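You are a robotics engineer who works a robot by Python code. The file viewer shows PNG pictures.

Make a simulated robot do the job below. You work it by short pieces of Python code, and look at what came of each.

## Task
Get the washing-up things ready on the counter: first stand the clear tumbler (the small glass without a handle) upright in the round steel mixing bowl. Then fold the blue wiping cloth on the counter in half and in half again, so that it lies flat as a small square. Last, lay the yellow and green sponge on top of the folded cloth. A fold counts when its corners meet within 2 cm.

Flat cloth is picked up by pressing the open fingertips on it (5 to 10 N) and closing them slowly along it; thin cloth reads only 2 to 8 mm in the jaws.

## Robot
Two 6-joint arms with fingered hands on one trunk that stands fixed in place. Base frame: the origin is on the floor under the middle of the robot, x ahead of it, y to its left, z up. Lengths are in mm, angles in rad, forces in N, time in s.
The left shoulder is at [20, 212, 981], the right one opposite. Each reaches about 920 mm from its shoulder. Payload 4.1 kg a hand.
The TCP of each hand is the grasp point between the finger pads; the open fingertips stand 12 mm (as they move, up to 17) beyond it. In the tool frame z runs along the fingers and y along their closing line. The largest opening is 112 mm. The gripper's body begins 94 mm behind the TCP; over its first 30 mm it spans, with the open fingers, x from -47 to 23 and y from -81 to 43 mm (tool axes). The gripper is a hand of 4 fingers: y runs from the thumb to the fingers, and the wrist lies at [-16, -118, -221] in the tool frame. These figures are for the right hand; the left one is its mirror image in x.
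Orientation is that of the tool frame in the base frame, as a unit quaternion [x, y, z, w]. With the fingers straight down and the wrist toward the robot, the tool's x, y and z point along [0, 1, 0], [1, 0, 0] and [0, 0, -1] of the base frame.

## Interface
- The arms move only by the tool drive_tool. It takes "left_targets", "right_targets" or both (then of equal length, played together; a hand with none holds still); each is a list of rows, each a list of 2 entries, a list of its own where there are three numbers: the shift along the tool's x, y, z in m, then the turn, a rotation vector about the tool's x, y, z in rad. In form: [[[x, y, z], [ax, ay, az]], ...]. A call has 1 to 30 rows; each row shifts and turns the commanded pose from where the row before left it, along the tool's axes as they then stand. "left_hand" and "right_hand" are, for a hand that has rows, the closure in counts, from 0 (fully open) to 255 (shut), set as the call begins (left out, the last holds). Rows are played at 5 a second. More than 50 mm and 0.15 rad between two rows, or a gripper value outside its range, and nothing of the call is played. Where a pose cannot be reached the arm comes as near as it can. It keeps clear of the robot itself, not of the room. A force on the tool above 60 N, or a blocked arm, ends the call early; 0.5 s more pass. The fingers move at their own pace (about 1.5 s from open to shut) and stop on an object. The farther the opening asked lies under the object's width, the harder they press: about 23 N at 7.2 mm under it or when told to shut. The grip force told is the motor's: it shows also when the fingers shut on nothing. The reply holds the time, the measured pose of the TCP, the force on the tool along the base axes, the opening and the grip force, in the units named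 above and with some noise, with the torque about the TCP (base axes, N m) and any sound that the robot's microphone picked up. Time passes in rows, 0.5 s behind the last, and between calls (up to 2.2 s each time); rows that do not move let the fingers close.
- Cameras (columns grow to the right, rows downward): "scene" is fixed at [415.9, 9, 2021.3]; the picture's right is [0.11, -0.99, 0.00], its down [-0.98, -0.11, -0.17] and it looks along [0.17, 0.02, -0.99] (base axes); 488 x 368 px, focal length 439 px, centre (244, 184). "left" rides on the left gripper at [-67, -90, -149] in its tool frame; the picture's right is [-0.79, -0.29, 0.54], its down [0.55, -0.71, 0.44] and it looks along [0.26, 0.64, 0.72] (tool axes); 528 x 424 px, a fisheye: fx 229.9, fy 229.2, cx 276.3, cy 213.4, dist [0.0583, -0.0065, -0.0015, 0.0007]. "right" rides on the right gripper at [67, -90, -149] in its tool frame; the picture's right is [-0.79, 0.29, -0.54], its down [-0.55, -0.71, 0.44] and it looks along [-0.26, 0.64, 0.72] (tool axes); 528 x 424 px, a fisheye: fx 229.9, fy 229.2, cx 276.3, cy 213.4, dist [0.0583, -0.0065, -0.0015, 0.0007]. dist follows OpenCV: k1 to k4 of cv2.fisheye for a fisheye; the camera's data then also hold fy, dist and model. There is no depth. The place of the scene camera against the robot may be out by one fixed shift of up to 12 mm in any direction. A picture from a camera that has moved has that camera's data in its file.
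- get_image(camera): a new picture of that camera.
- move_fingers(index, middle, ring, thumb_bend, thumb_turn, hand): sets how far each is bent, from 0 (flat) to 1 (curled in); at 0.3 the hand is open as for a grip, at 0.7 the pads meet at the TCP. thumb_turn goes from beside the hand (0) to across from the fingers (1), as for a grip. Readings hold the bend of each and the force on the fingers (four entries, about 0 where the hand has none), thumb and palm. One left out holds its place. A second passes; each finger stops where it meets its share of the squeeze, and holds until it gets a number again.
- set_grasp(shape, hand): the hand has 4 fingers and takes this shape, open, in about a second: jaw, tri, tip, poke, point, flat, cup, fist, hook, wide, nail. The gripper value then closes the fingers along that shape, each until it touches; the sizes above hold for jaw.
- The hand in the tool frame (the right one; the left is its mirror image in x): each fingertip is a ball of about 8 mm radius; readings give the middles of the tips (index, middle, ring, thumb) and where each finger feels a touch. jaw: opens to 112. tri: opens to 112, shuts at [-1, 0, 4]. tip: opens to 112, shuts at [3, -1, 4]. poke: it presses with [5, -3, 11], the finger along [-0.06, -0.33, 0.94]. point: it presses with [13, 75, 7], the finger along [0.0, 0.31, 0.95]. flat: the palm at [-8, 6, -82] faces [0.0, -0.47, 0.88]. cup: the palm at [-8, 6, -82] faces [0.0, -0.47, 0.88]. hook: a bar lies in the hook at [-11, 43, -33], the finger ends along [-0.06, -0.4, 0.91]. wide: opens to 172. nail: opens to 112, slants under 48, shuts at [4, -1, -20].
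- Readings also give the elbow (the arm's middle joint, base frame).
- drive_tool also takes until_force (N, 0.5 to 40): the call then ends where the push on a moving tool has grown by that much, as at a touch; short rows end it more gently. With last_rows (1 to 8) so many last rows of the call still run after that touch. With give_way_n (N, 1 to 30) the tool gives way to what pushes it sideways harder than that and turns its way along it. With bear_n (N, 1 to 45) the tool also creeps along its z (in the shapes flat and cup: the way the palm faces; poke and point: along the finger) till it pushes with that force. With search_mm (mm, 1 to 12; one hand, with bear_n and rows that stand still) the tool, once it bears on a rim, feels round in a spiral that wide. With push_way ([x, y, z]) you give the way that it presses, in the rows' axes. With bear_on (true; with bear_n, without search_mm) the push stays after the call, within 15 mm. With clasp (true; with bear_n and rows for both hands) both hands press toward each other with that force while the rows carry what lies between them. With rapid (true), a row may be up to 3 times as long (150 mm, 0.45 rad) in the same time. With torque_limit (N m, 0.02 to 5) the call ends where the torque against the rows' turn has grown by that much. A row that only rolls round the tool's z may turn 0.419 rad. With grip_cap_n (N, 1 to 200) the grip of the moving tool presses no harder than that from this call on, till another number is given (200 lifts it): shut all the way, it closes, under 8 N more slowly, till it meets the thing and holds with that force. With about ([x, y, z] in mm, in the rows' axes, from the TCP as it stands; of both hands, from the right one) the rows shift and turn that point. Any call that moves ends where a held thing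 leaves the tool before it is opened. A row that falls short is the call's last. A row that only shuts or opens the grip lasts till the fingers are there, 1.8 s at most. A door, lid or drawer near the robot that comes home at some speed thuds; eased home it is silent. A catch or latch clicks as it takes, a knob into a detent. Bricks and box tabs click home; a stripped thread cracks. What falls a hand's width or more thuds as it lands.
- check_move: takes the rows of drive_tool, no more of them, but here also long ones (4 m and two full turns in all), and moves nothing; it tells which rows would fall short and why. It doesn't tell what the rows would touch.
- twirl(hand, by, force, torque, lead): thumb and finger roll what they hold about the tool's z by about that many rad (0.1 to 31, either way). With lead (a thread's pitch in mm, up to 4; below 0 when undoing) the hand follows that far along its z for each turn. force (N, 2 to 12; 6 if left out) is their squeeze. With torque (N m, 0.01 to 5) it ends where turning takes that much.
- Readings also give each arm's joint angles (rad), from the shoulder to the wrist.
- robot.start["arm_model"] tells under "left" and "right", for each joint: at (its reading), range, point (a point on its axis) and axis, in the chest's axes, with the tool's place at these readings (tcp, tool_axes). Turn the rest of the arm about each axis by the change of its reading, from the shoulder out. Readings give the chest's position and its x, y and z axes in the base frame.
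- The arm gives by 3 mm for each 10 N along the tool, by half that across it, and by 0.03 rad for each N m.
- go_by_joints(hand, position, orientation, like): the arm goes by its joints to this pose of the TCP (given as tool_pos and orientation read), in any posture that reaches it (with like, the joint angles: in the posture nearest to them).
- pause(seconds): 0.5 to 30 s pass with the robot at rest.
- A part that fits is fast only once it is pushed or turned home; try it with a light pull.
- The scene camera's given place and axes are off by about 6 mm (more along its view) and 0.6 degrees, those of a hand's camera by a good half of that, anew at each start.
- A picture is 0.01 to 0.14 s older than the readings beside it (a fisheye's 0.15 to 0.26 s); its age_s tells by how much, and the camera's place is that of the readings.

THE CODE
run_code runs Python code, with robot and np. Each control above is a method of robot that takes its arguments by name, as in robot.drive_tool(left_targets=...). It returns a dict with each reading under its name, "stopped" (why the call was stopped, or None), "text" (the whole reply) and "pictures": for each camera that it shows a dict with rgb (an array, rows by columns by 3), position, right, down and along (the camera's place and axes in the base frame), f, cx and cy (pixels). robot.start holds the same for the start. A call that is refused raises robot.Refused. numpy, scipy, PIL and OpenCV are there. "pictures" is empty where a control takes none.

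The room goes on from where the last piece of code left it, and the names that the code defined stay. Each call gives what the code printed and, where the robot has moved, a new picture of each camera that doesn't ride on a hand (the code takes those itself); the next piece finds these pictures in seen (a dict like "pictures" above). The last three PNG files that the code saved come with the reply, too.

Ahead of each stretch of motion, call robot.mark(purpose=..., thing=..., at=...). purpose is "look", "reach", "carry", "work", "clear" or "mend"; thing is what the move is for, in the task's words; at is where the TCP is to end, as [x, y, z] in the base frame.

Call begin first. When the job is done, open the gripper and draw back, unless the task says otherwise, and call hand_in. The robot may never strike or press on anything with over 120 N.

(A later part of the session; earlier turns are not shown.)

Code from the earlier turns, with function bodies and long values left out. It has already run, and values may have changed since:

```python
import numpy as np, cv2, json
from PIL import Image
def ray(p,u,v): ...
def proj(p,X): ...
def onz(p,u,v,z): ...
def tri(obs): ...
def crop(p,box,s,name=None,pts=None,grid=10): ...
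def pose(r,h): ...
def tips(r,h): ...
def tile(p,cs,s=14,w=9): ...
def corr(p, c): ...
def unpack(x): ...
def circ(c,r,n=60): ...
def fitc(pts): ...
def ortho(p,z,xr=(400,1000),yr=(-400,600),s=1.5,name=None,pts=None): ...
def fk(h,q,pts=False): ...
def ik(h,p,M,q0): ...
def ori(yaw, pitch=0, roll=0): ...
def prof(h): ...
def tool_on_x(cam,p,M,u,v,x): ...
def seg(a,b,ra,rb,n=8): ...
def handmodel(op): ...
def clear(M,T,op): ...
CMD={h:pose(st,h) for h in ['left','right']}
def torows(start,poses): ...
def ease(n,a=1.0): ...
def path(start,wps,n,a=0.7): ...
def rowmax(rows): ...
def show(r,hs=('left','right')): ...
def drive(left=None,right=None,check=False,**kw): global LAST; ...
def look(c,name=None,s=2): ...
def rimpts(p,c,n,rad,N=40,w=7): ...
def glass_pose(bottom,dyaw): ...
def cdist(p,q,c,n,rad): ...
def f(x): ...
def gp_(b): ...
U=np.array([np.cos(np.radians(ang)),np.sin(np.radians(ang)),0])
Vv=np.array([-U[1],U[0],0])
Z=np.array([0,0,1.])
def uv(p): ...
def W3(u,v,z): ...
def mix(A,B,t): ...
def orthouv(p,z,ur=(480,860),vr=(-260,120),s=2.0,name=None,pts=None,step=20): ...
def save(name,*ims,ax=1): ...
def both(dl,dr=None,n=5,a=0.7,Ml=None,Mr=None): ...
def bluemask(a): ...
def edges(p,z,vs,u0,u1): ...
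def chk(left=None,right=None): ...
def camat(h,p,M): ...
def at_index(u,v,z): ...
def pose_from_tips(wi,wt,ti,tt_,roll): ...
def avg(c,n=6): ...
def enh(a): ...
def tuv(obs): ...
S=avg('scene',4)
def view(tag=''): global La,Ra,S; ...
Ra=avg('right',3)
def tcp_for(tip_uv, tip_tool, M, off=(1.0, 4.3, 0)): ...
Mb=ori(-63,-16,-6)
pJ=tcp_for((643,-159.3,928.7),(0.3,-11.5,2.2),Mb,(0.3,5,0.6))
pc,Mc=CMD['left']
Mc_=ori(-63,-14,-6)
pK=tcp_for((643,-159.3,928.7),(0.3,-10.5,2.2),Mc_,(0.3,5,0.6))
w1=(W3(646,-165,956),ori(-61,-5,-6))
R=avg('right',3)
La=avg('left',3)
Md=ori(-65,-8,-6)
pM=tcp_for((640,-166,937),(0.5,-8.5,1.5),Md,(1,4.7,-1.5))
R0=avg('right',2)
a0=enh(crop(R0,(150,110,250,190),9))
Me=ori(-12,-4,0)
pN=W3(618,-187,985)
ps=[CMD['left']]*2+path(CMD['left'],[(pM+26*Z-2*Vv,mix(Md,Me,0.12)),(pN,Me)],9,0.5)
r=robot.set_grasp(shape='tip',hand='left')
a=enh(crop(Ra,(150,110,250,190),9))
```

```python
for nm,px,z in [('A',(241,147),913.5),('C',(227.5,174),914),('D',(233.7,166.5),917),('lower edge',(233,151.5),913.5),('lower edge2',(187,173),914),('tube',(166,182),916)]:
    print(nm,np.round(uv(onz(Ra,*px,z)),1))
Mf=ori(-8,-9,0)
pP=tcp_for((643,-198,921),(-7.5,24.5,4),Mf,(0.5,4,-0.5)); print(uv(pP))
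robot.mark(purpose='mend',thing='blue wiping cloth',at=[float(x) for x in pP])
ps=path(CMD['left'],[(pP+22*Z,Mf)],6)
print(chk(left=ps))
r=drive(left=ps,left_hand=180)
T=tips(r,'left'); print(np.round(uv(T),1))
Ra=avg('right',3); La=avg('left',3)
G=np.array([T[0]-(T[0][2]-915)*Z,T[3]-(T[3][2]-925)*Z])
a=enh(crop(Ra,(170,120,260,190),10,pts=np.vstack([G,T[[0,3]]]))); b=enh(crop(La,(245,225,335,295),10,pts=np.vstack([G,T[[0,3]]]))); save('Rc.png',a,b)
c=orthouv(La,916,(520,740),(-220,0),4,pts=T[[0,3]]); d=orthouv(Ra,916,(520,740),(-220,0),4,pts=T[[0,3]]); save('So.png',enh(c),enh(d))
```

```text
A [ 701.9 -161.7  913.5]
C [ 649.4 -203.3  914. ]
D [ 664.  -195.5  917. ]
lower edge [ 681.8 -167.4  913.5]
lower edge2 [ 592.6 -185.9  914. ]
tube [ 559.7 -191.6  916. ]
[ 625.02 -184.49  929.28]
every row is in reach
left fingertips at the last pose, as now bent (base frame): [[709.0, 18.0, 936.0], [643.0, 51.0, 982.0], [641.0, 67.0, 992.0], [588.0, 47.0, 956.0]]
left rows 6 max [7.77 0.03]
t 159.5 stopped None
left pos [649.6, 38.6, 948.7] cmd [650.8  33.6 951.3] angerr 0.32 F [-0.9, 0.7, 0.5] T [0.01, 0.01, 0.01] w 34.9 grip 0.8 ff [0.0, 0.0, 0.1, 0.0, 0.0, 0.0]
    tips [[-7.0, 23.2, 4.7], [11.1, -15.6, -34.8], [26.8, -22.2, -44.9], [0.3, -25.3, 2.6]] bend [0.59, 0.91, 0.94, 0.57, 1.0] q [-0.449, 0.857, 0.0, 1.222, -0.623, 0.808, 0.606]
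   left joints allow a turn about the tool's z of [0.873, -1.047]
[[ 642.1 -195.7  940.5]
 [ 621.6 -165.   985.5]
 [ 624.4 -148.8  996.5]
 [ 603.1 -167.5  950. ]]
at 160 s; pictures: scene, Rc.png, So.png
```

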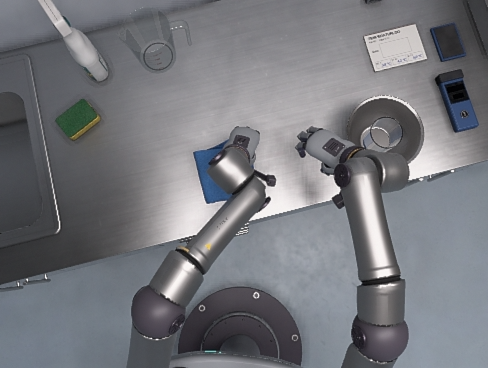

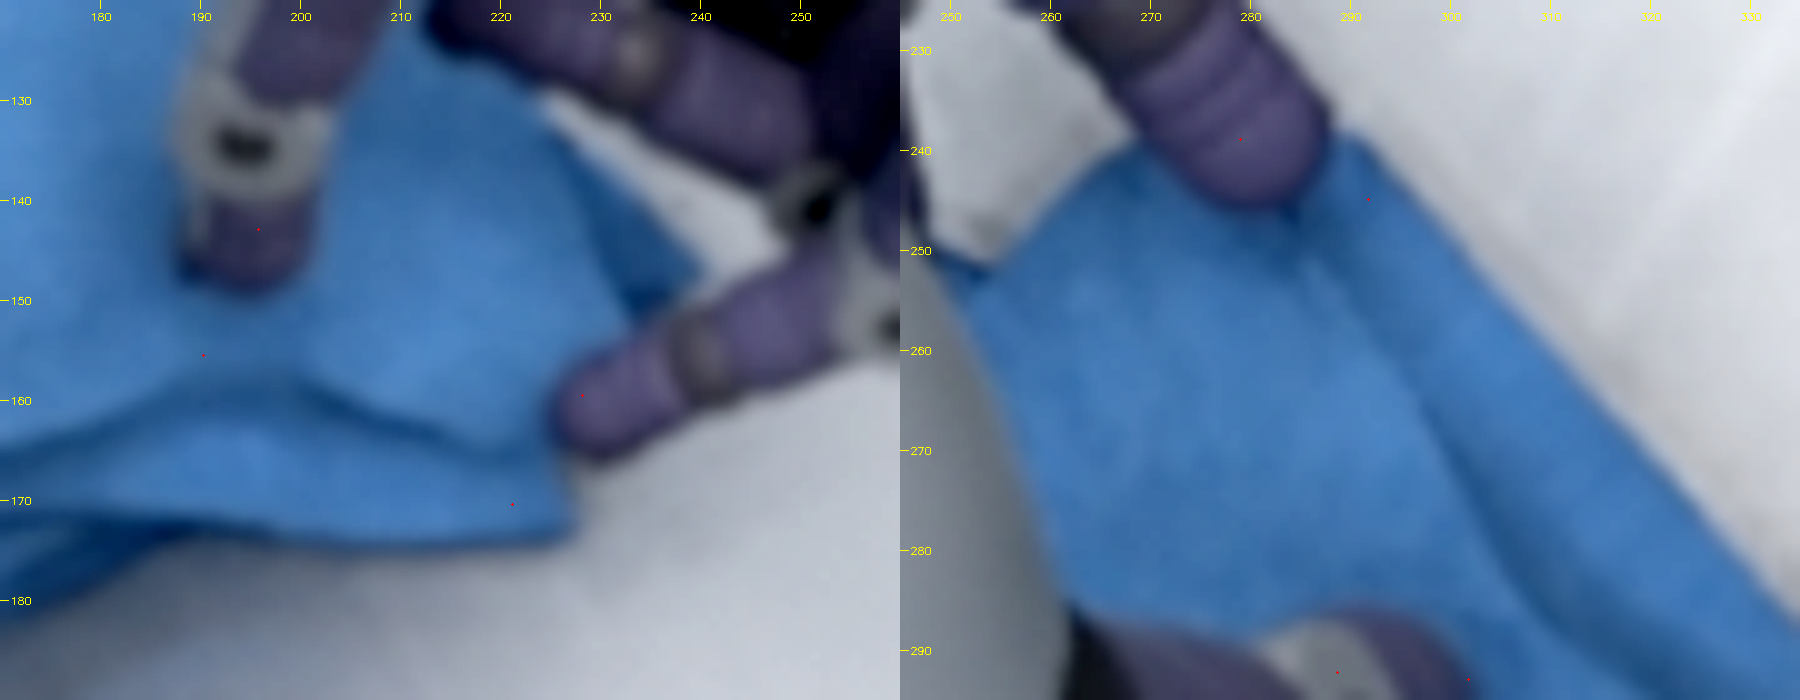

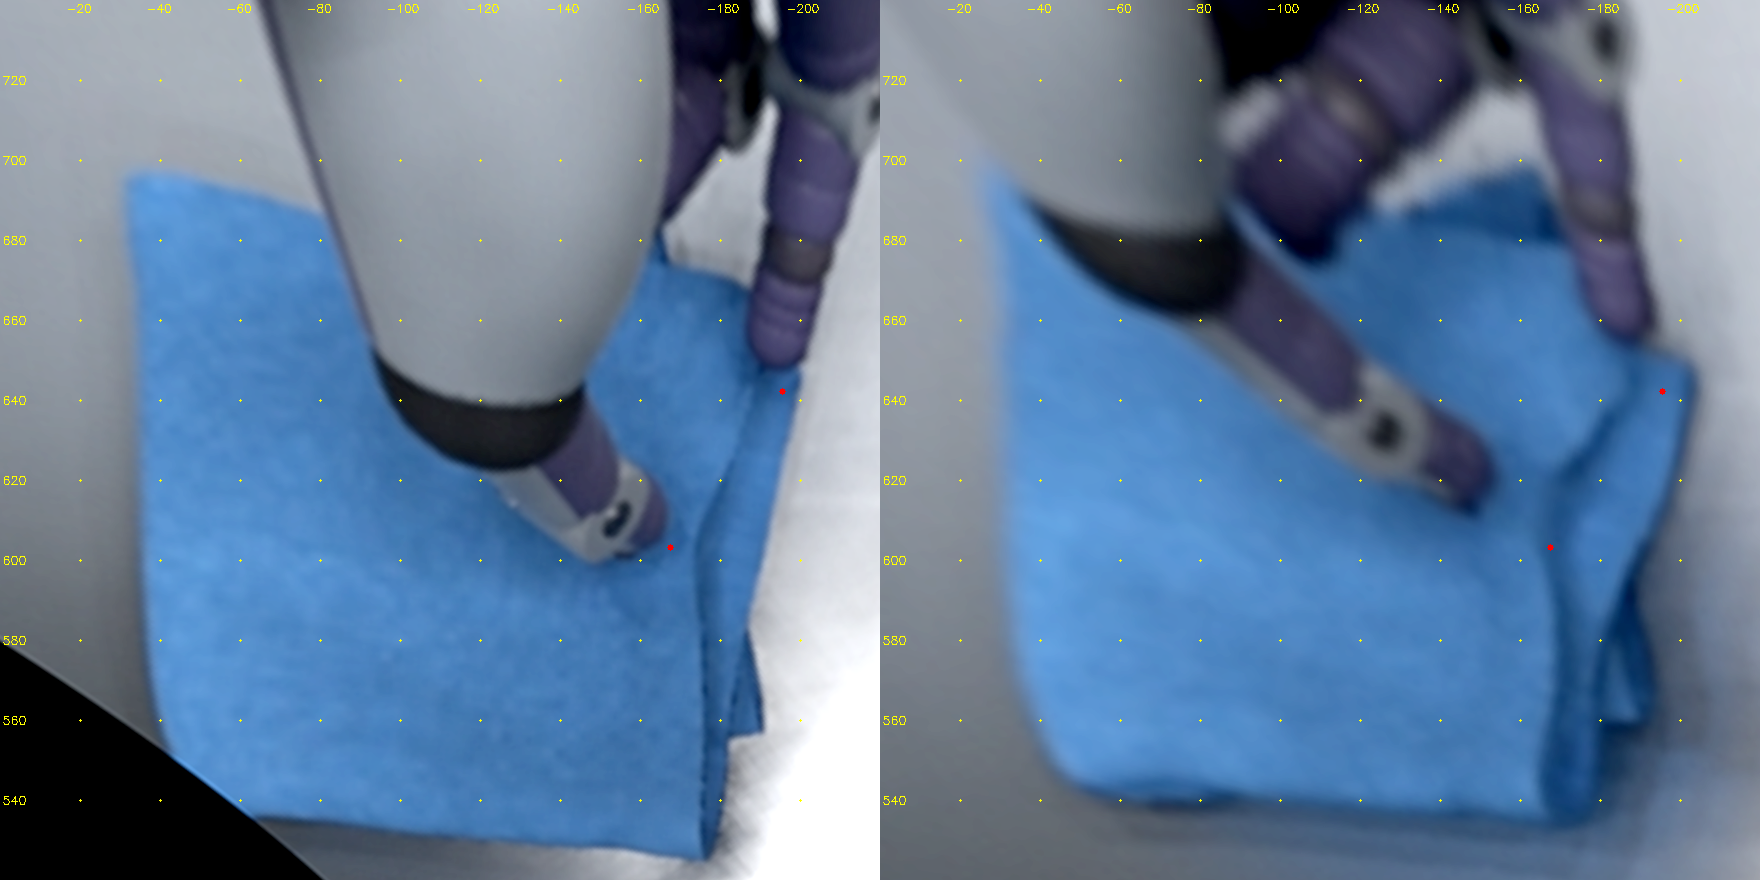

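```python
pP2=pP-1.0*Vv+0.7*U
r=drive(left=path(CMD['left'],[(pP2,Mf)],4)+[(pP2,Mf)]*2)
T=tips(r,'left'); print(np.round(uv(T),1)); thumb3=uv(T[3]); index3=uv(T[0])
Ra=avg('right',3); La=avg('left',3)
a=enh(crop(Ra,(170,120,260,190),10)); b=enh(crop(La,(245,225,335,295),10)); save('Rc.png',a,b)
```

```text
left rows 6 max [7.11 0.  ]
t 161.0 stopped None
left pos [651.2, 38.1, 929.4] cmd [651.8  32.9 929.3] angerr 0.4 F [-1.1, 0.1, 3.7] T [0.0, 0.06, 0.03] w 34.5 grip 0.0 ff [0.1, 0.0, 0.0, 0.0, 0.0, 0.0]
    tips [[-7.7, 23.0, 4.6], [11.1, -15.6, -34.8], [26.8, -20.9, -44.9], [0.3, -25.3, 2.6]] bend [0.59, 0.91, 0.94, 0.57, 1.0] q [-0.435, 0.871, 0.0, 1.269, -0.658, 0.75, 0.644]
   left_mean force [-0.27, -0.13, 4.21]
   right_mean force [0.32, 0.12, 0.12]
   left joints allow a turn about the tool's z of [0.873, -1.047]
[[ 643.  -197.3  921.4]
 [ 622.9 -165.9  966.2]
 [ 626.8 -150.2  977. ]
 [ 604.4 -168.5  930.6]]
at 161 s; pictures: scene, Rc.png
```

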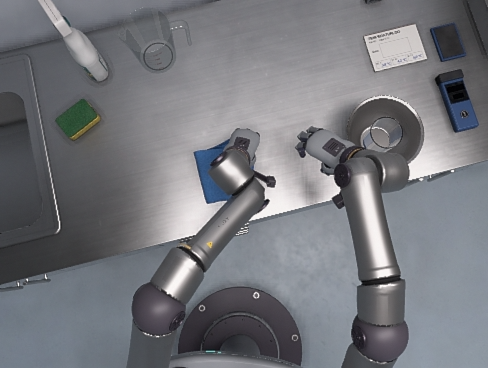

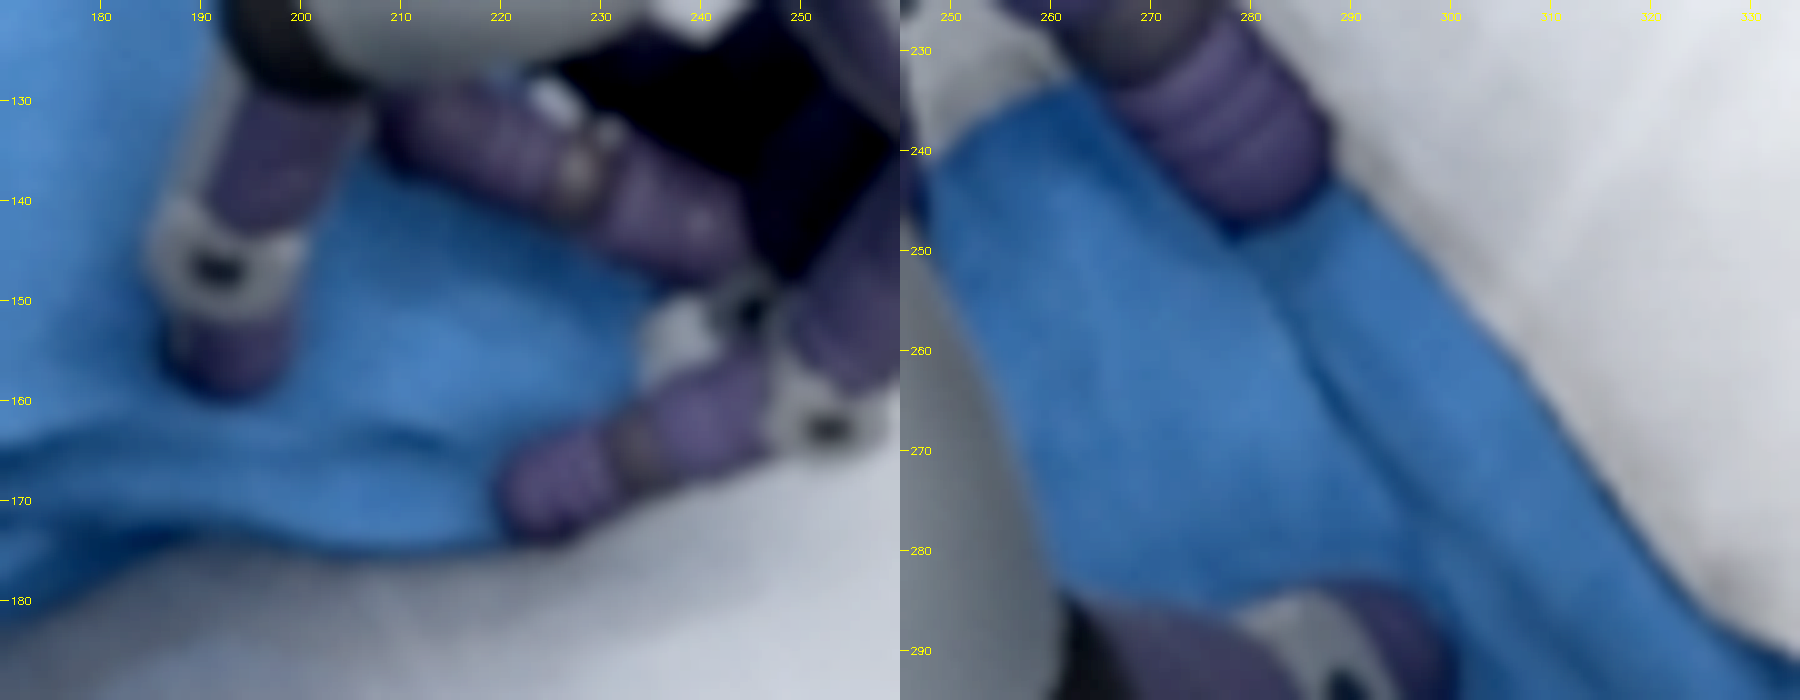

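```python
off=(uv(pose(r,'left')[0])-uv(CMD['left'][0])); print(off)
Mg=ori(-8,-10.5,0)
pQ=tcp_for((604.4,-168.5,929.9),(0.3,-25.3,2.6),Mg,(off[0],off[1],0.4)); print(uv(pQ))
r=drive(left=[(pQ,Mg)])
Mh=ori(-9,-19,0)
pR=tcp_for((604.4,-168.5,929.6),(-1,-12,2.3),Mh,(off[0],off[1],0.6)); print(uv(pR))
ps=[(pQ+(pR-pQ)*f-dz*Z,mix(Mg,Mh,g)) for f,g,dz in [(0.3,0.3,0.2),(0.62,0.62,0.3),(0.88,0.88,0.2),(1,1,0)]]
print(chk(left=ps))
r=drive(left=ps,left_hand=226,grip_cap_n=7)
T=tips(r,'left'); print(np.round(uv(T),1))
Ra=avg('right',3); La=avg('left',3)
a=enh(crop(Ra,(170,120,260,190),10)); b=enh(crop(La,(245,225,335,295),10)); save('Rc.png',a,b)
```

```text
[1.16 5.13 0.12]
[ 625.61 -185.56  927.45]
left rows 1 max [1.84 0.03]
t 161.7 stopped None
left pos [650.8, 36.3, 927.3] cmd [651.7  32.8 927.4] angerr 0.78 F [-1.4, 0.1, 6.4] T [0.0, 0.08, 0.01] w 32.5 grip 5.2 ff [0.1, 0.0, 0.0, 0.1, 0.0, 0.0]
    tips [[-8.2, 16.6, 3.7], [10.9, -17.0, -38.9], [26.7, -21.6, -48.6], [-0.5, -23.5, 2.7]] bend [0.65, 0.93, 0.95, 0.58, 1.0] q [-0.433, 0.888, 0.0, 1.223, -0.611, 0.787, 0.602]
   left joints allow a turn about the tool's z of [0.873, -1.047]
[ 614.36 -178.5   927.27]
every row is in reach
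left fingertips at the last pose, as now bent (base frame): [[650.0, 31.0, 918.0], [636.0, 52.0, 970.0], [637.0, 68.0, 982.0], [618.0, 42.0, 930.0]]
left rows 4 max [4.25 0.05]
t 163.0 stopped None
left pos [638.6, 41.7, 927.3] cmd [638.8  35.7 927.3] angerr 0.71 F [1.0, -0.2, 3.1] T [-0.03, 0.04, -0.02] w 19.5 grip 7.0 ff [0.0, 0.0, 0.1, 0.1, 0.0, 0.0]
    tips [[-6.5, 9.4, 2.1], [11.5, -19.8, -54.5], [28.1, -25.0, -62.9], [-1.5, -12.8, 1.4]] bend [0.7, 1.0, 1.0, 0.63, 1.0] q [-0.431, 0.976, 0.0, 0.986, -0.459, 1.045, 0.431]
   left joints allow a turn about the tool's z of [0.698, -0.873]
[[ 620.4 -182.4  922.4]
 [ 620.3 -161.7  985.2]
 [ 626.2 -145.9  994.8]
 [ 604.4 -168.2  930. ]]
at 163 s; pictures: scene, Rc.png
```

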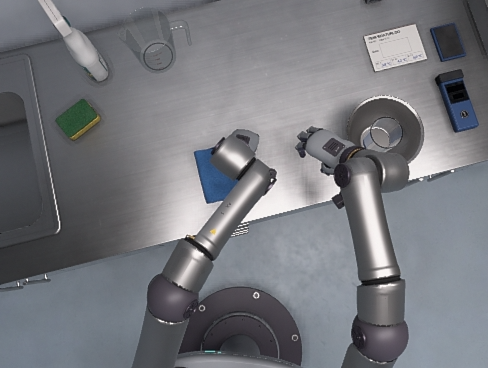

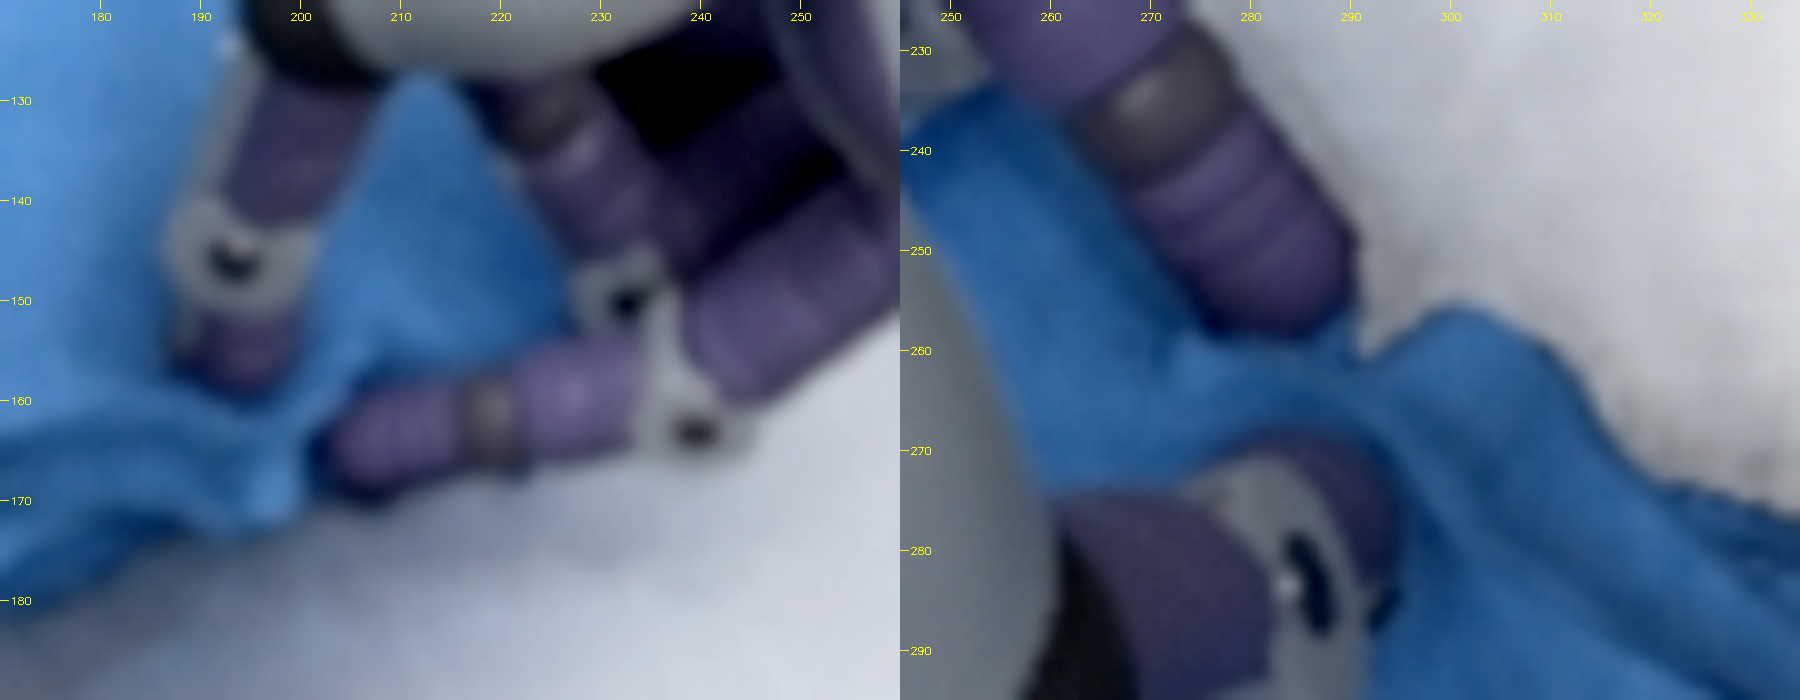

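```python
r=drive(left=[CMD['left']]*2,left_hand=255,grip_cap_n=10)
print(np.round(uv(tips(r,'left')),1)); pin3=pose(r,'left'); pin3c=CMD['left']
w1=(W3(617,-172,955),ori(-8,-10,0))
r=drive(left=path(CMD['left'],[w1],4))
T=tips(r,'left'); print(np.round(uv(T),1))
Ra=avg('right',3); La=avg('left',3)
a=enh(crop(Ra,(150,105,250,190),9)); b=enh(crop(La,(235,215,335,300),9)); save('Rc.png',a,b)
```

```text
left rows 2 max [0. 0.]
t 163.9 stopped None
left pos [638.2, 41.6, 927.2] cmd [638.8  35.7 927.3] angerr 0.54 F [-0.4, -0.5, 4.5] T [-0.01, 0.07, 0.0] w 15.3 grip 10.0 ff [0.1, 0.1, 0.0, 0.1, 0.1, 0.0]
    tips [[-7.0, 8.5, 1.8], [11.5, -19.8, -54.5], [28.1, -25.0, -62.9], [0.7, -12.5, 2.4]] bend [0.71, 1.0, 1.0, 0.65, 1.0] q [-0.431, 0.976, 0.0, 0.984, -0.457, 1.047, 0.429]
   left_mean force [0.35, -0.18, 3.33]
   right_mean force [-0.01, -0.16, 0.06]
   left joints allow a turn about the tool's z of [0.698, -0.873]
[[ 619.1 -182.4  922.8]
 [ 620.1 -161.8  985.1]
 [ 626.  -146.1  994.7]
 [ 605.  -166.2  928.9]]
left rows 4 max [9.22 0.05]
t 165.1 stopped None
left pos [638.2, 46.9, 953.3] cmd [639.1  42.7 955. ] angerr 0.65 F [0.7, 0.1, 0.4] T [-0.05, 0.03, 0.0] w 11.5 grip 9.6 ff [0.0, 0.0, 0.0, 0.0, 0.0, 0.0]
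    tips [[-6.4, 7.7, 2.1], [11.5, -19.8, -54.5], [28.1, -25.0, -62.9], [-0.2, -10.8, 2.1]] bend [0.71, 1.0, 1.0, 0.66, 1.0] q [-0.443, 0.815, 0.0, 1.279, -0.614, 0.801, 0.607]
   left joints allow a turn about the tool's z of [0.873, -1.047]
[[ 621.1 -176.8  950. ]
 [ 613.6 -152.5 1010.3]
 [ 617.8 -135.9 1019.3]
 [ 607.7 -162.9  953. ]]
at 165 s; pictures: scene, Rc.png
```

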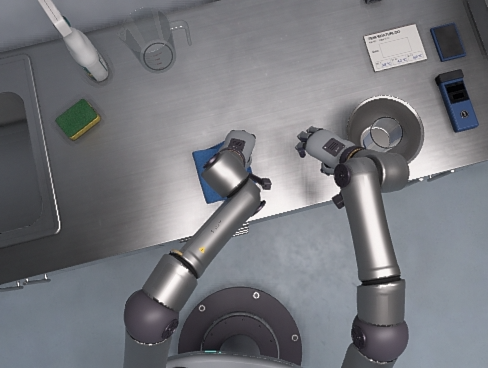

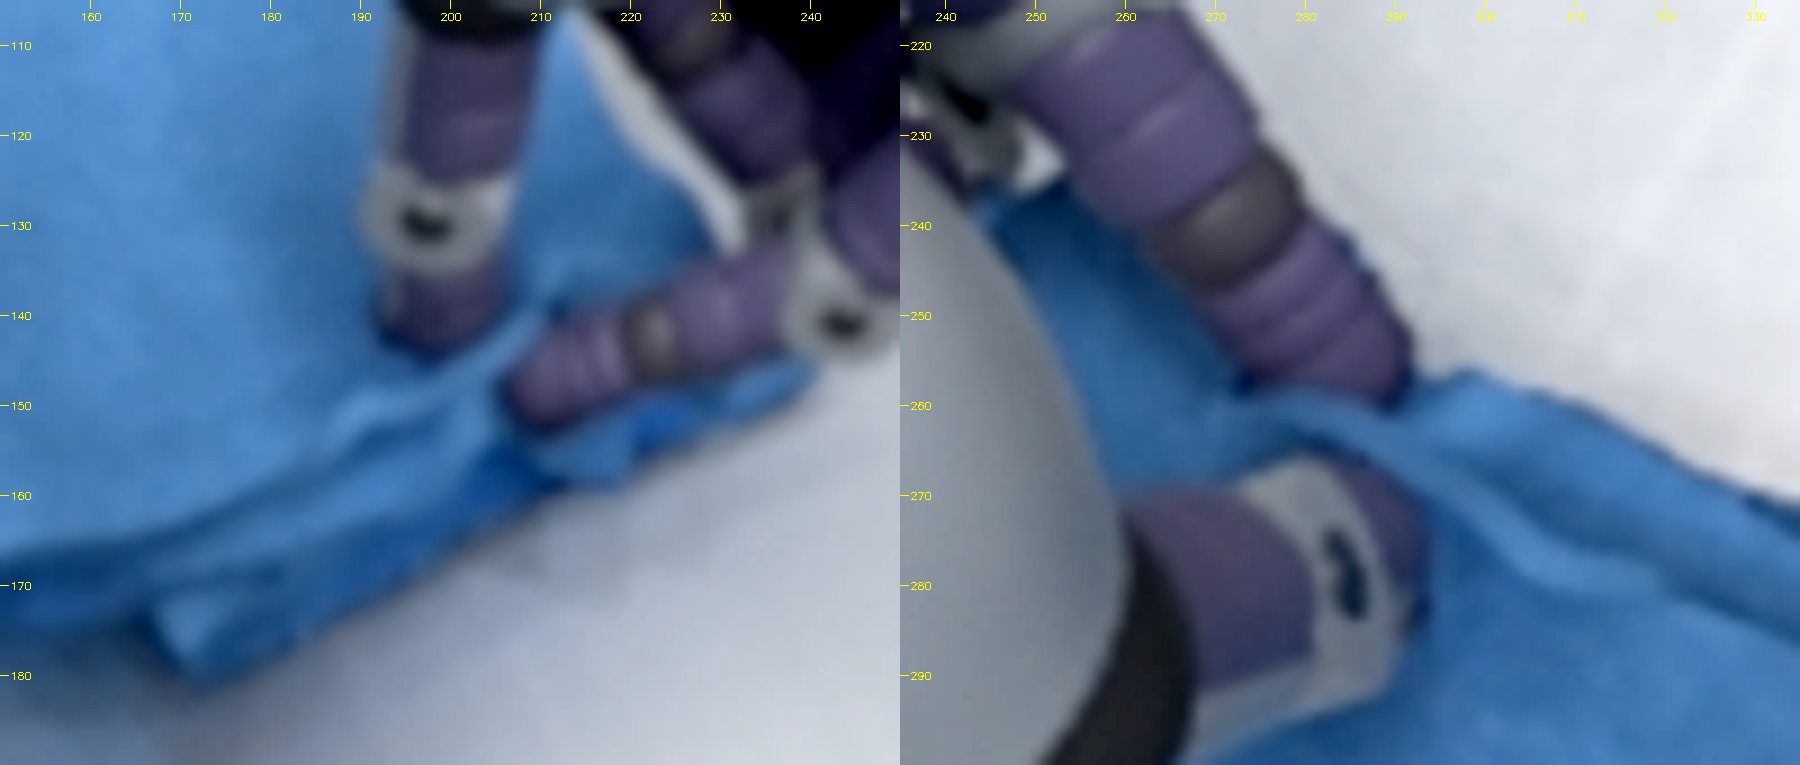

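```python
w2=(W3(624,-148,985),ori(-3,-5,0)); w3=(W3(626,-108,1009),ori(2,-2,0))
robot.mark(purpose='mend',thing='blue wiping cloth',at=[float(x) for x in w3[0]])
ps=path(CMD['left'],[w2,w3],8)
print(chk(left=ps))
r=drive(left=ps)
def view2(box=(110,50,270,190)):
    global Ra,La,S
    Ra=avg('right',3); La=avg('left',3); S=avg('scene',4)
    Image.fromarray(enh(crop(Ra,box,7))).save('Rc.png')
    Image.fromarray(enh(crop(La,(150,170,400,400),4))).save('Lc.png')
    c=orthouv(S,920,(500,740),(-220,20),4); d=orthouv(Ra,915,(500,740),(-220,20),4); save('So.png',c,enh(d))
view2()
```

```text
every row is in reach
left fingertips at the last pose, as now bent (base frame): [[632.0, 104.0, 1004.0], [606.0, 121.0, 1063.0], [602.0, 138.0, 1071.0], [614.0, 110.0, 1005.0]]
left rows 8 max [14.51  0.04]
t 167.2 stopped None
left pos [625.8, 110.8, 1006.5] cmd [ 626.3  106.1 1009. ] angerr 0.41 F [0.4, 0.1, -0.5] T [0.0, 0.02, -0.02] w 11.5 grip 9.9 ff [0.0, 0.0, 0.0, 0.0, 0.0, 0.0]
    tips [[-6.4, 7.7, 2.1], [11.5, -19.8, -54.5], [28.1, -25.0, -62.9], [0.7, -10.1, 1.4]] bend [0.71, 1.0, 1.0, 0.66, 1.0] q [-0.405, 0.592, 0.0, 1.56, -0.89, 0.702, 0.948]
   left joints allow a turn about the tool's z of [1.396, -1.396]
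at 167 s; pictures: scene, Rc.png, Lc.png, So.png
```

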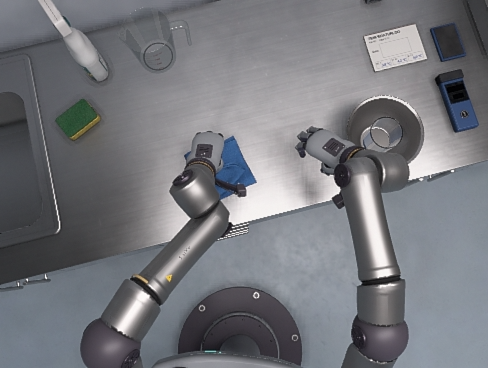

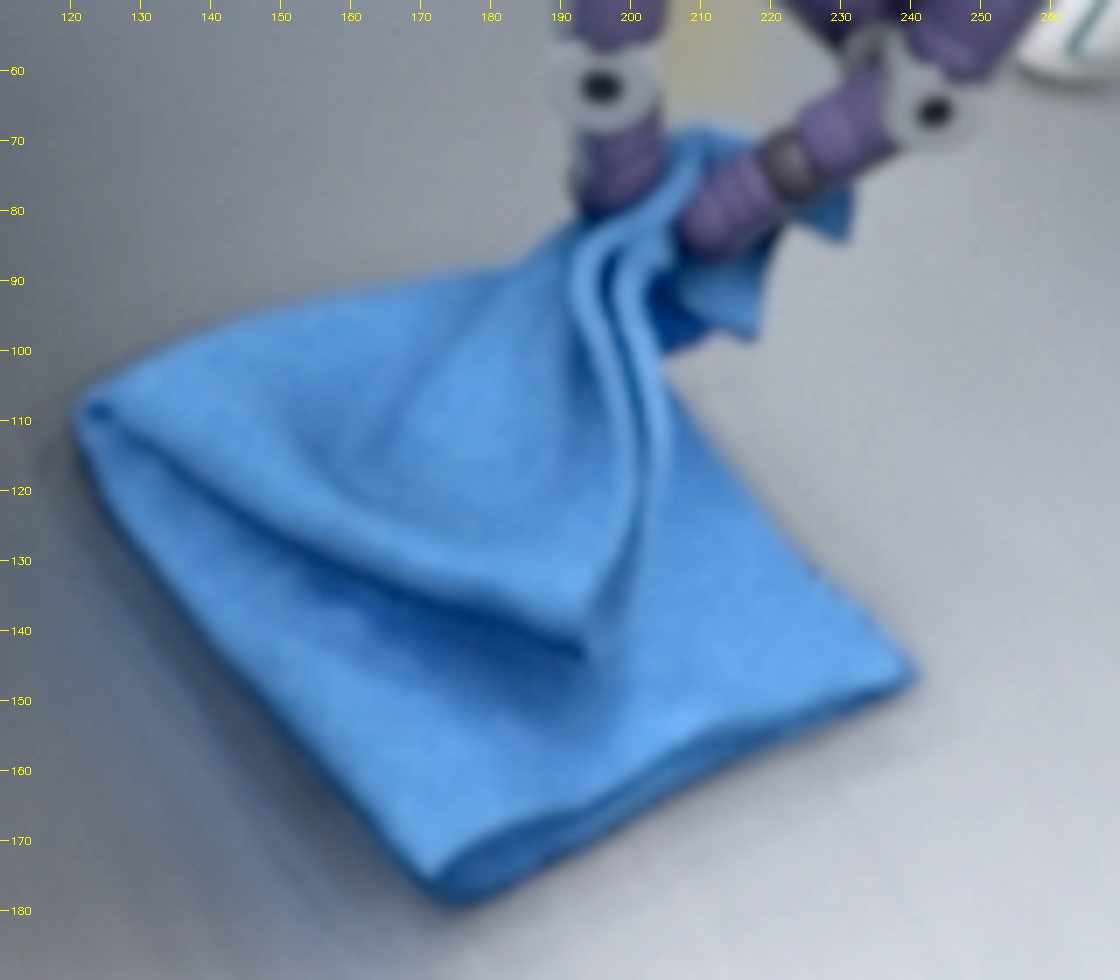

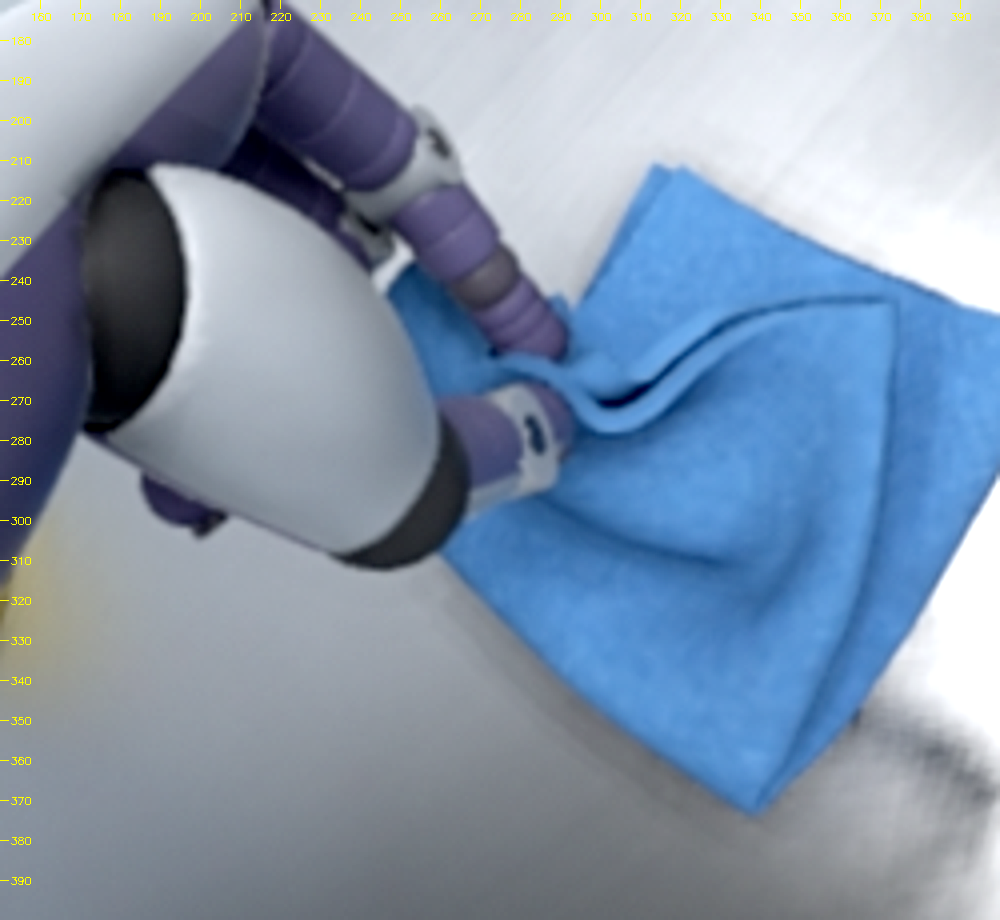

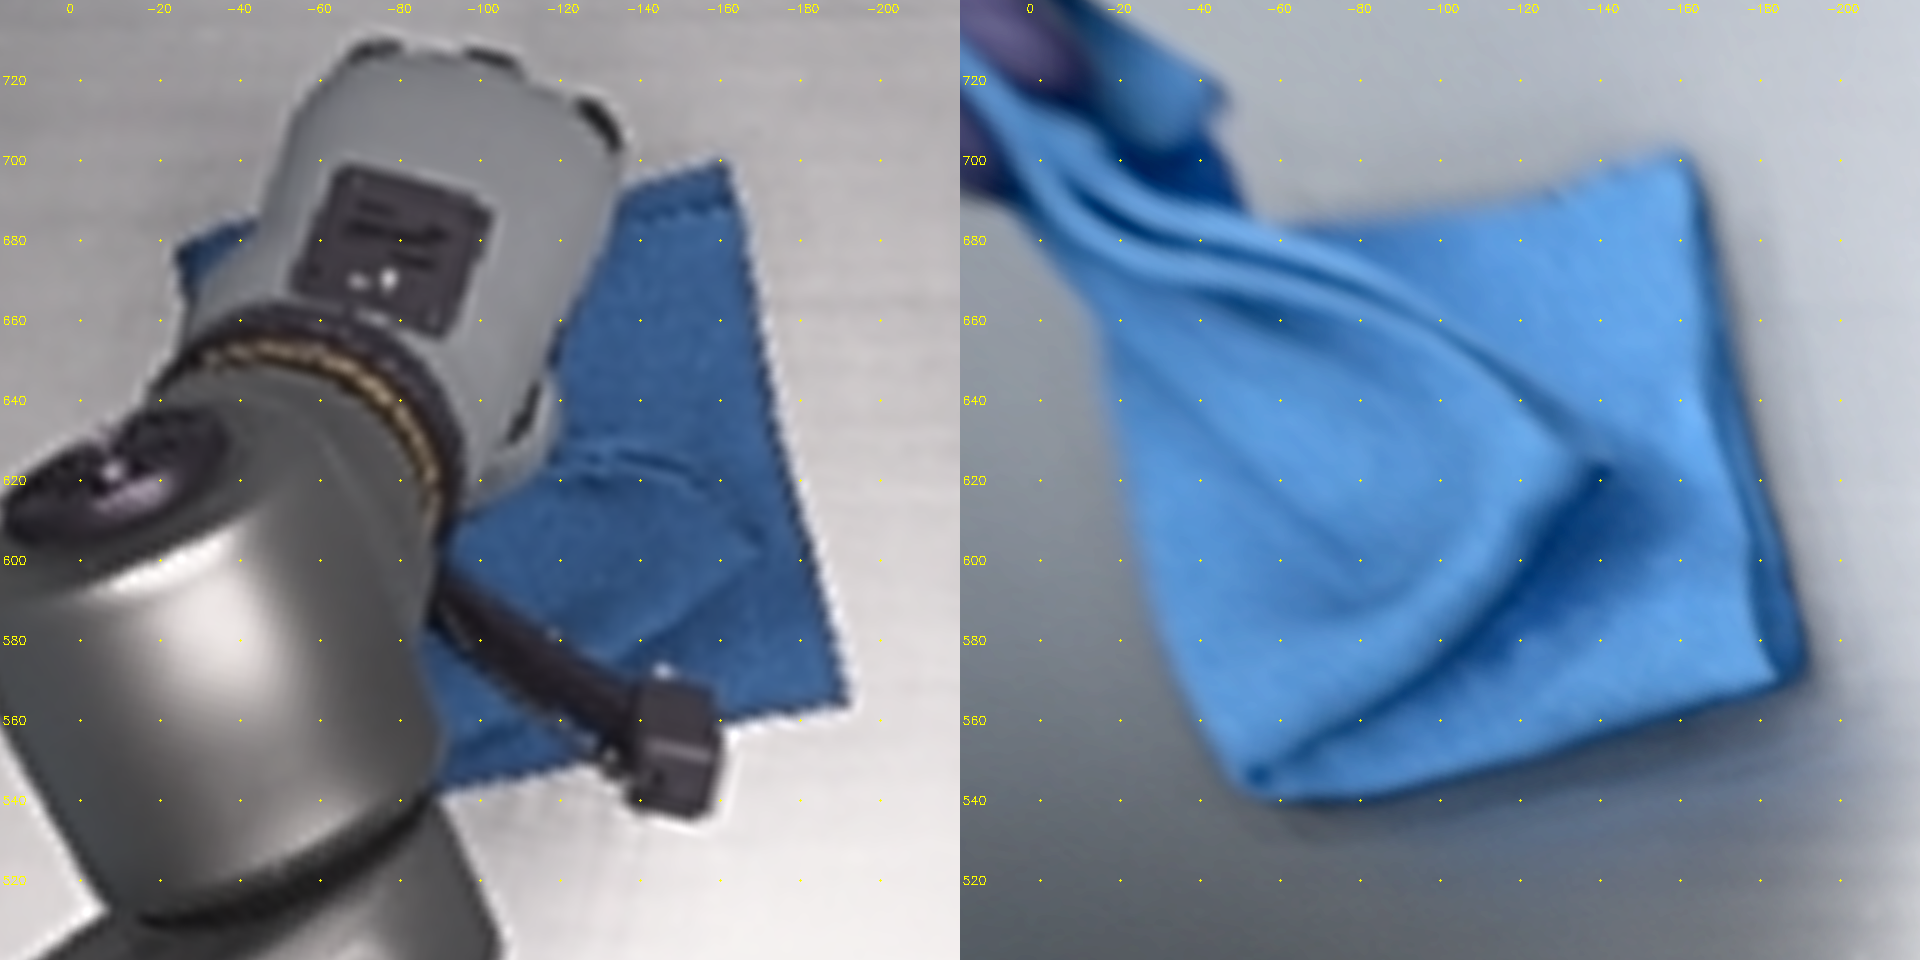

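```python
w4=(W3(627,-88,1016),ori(4,0,0))
r=drive(left=path(CMD['left'],[w4],3))
view2()
c=orthouv(La,916,(500,740),(-220,20),4); d=orthouv(S,916,(500,740),(-220,20),4); save('Lc.png',enh(c),d)
```

```text
left rows 3 max [9.55 0.02]
t 168.4 stopped None
left pos [619.0, 131.3, 1014.4] cmd [ 620.6  125.3 1016. ] angerr 0.16 F [-0.7, -1.0, 0.8] T [-0.01, 0.04, 0.0] w 11.5 grip 10.1 ff [0.0, 0.0, 0.0, 0.0, 0.1, 0.1]
    tips [[-6.4, 7.7, 2.1], [11.5, -19.8, -54.5], [28.1, -25.0, -62.9], [0.7, -10.1, 1.4]] bend [0.71, 1.0, 1.0, 0.66, 1.0] q [-0.384, 0.538, 0.0, 1.637, -0.97, 0.674, 1.031]
   left joints allow a turn about the tool's z of [1.396, -1.396]
at 169 s; pictures: scene, Rc.png, So.png, Lc.png
```

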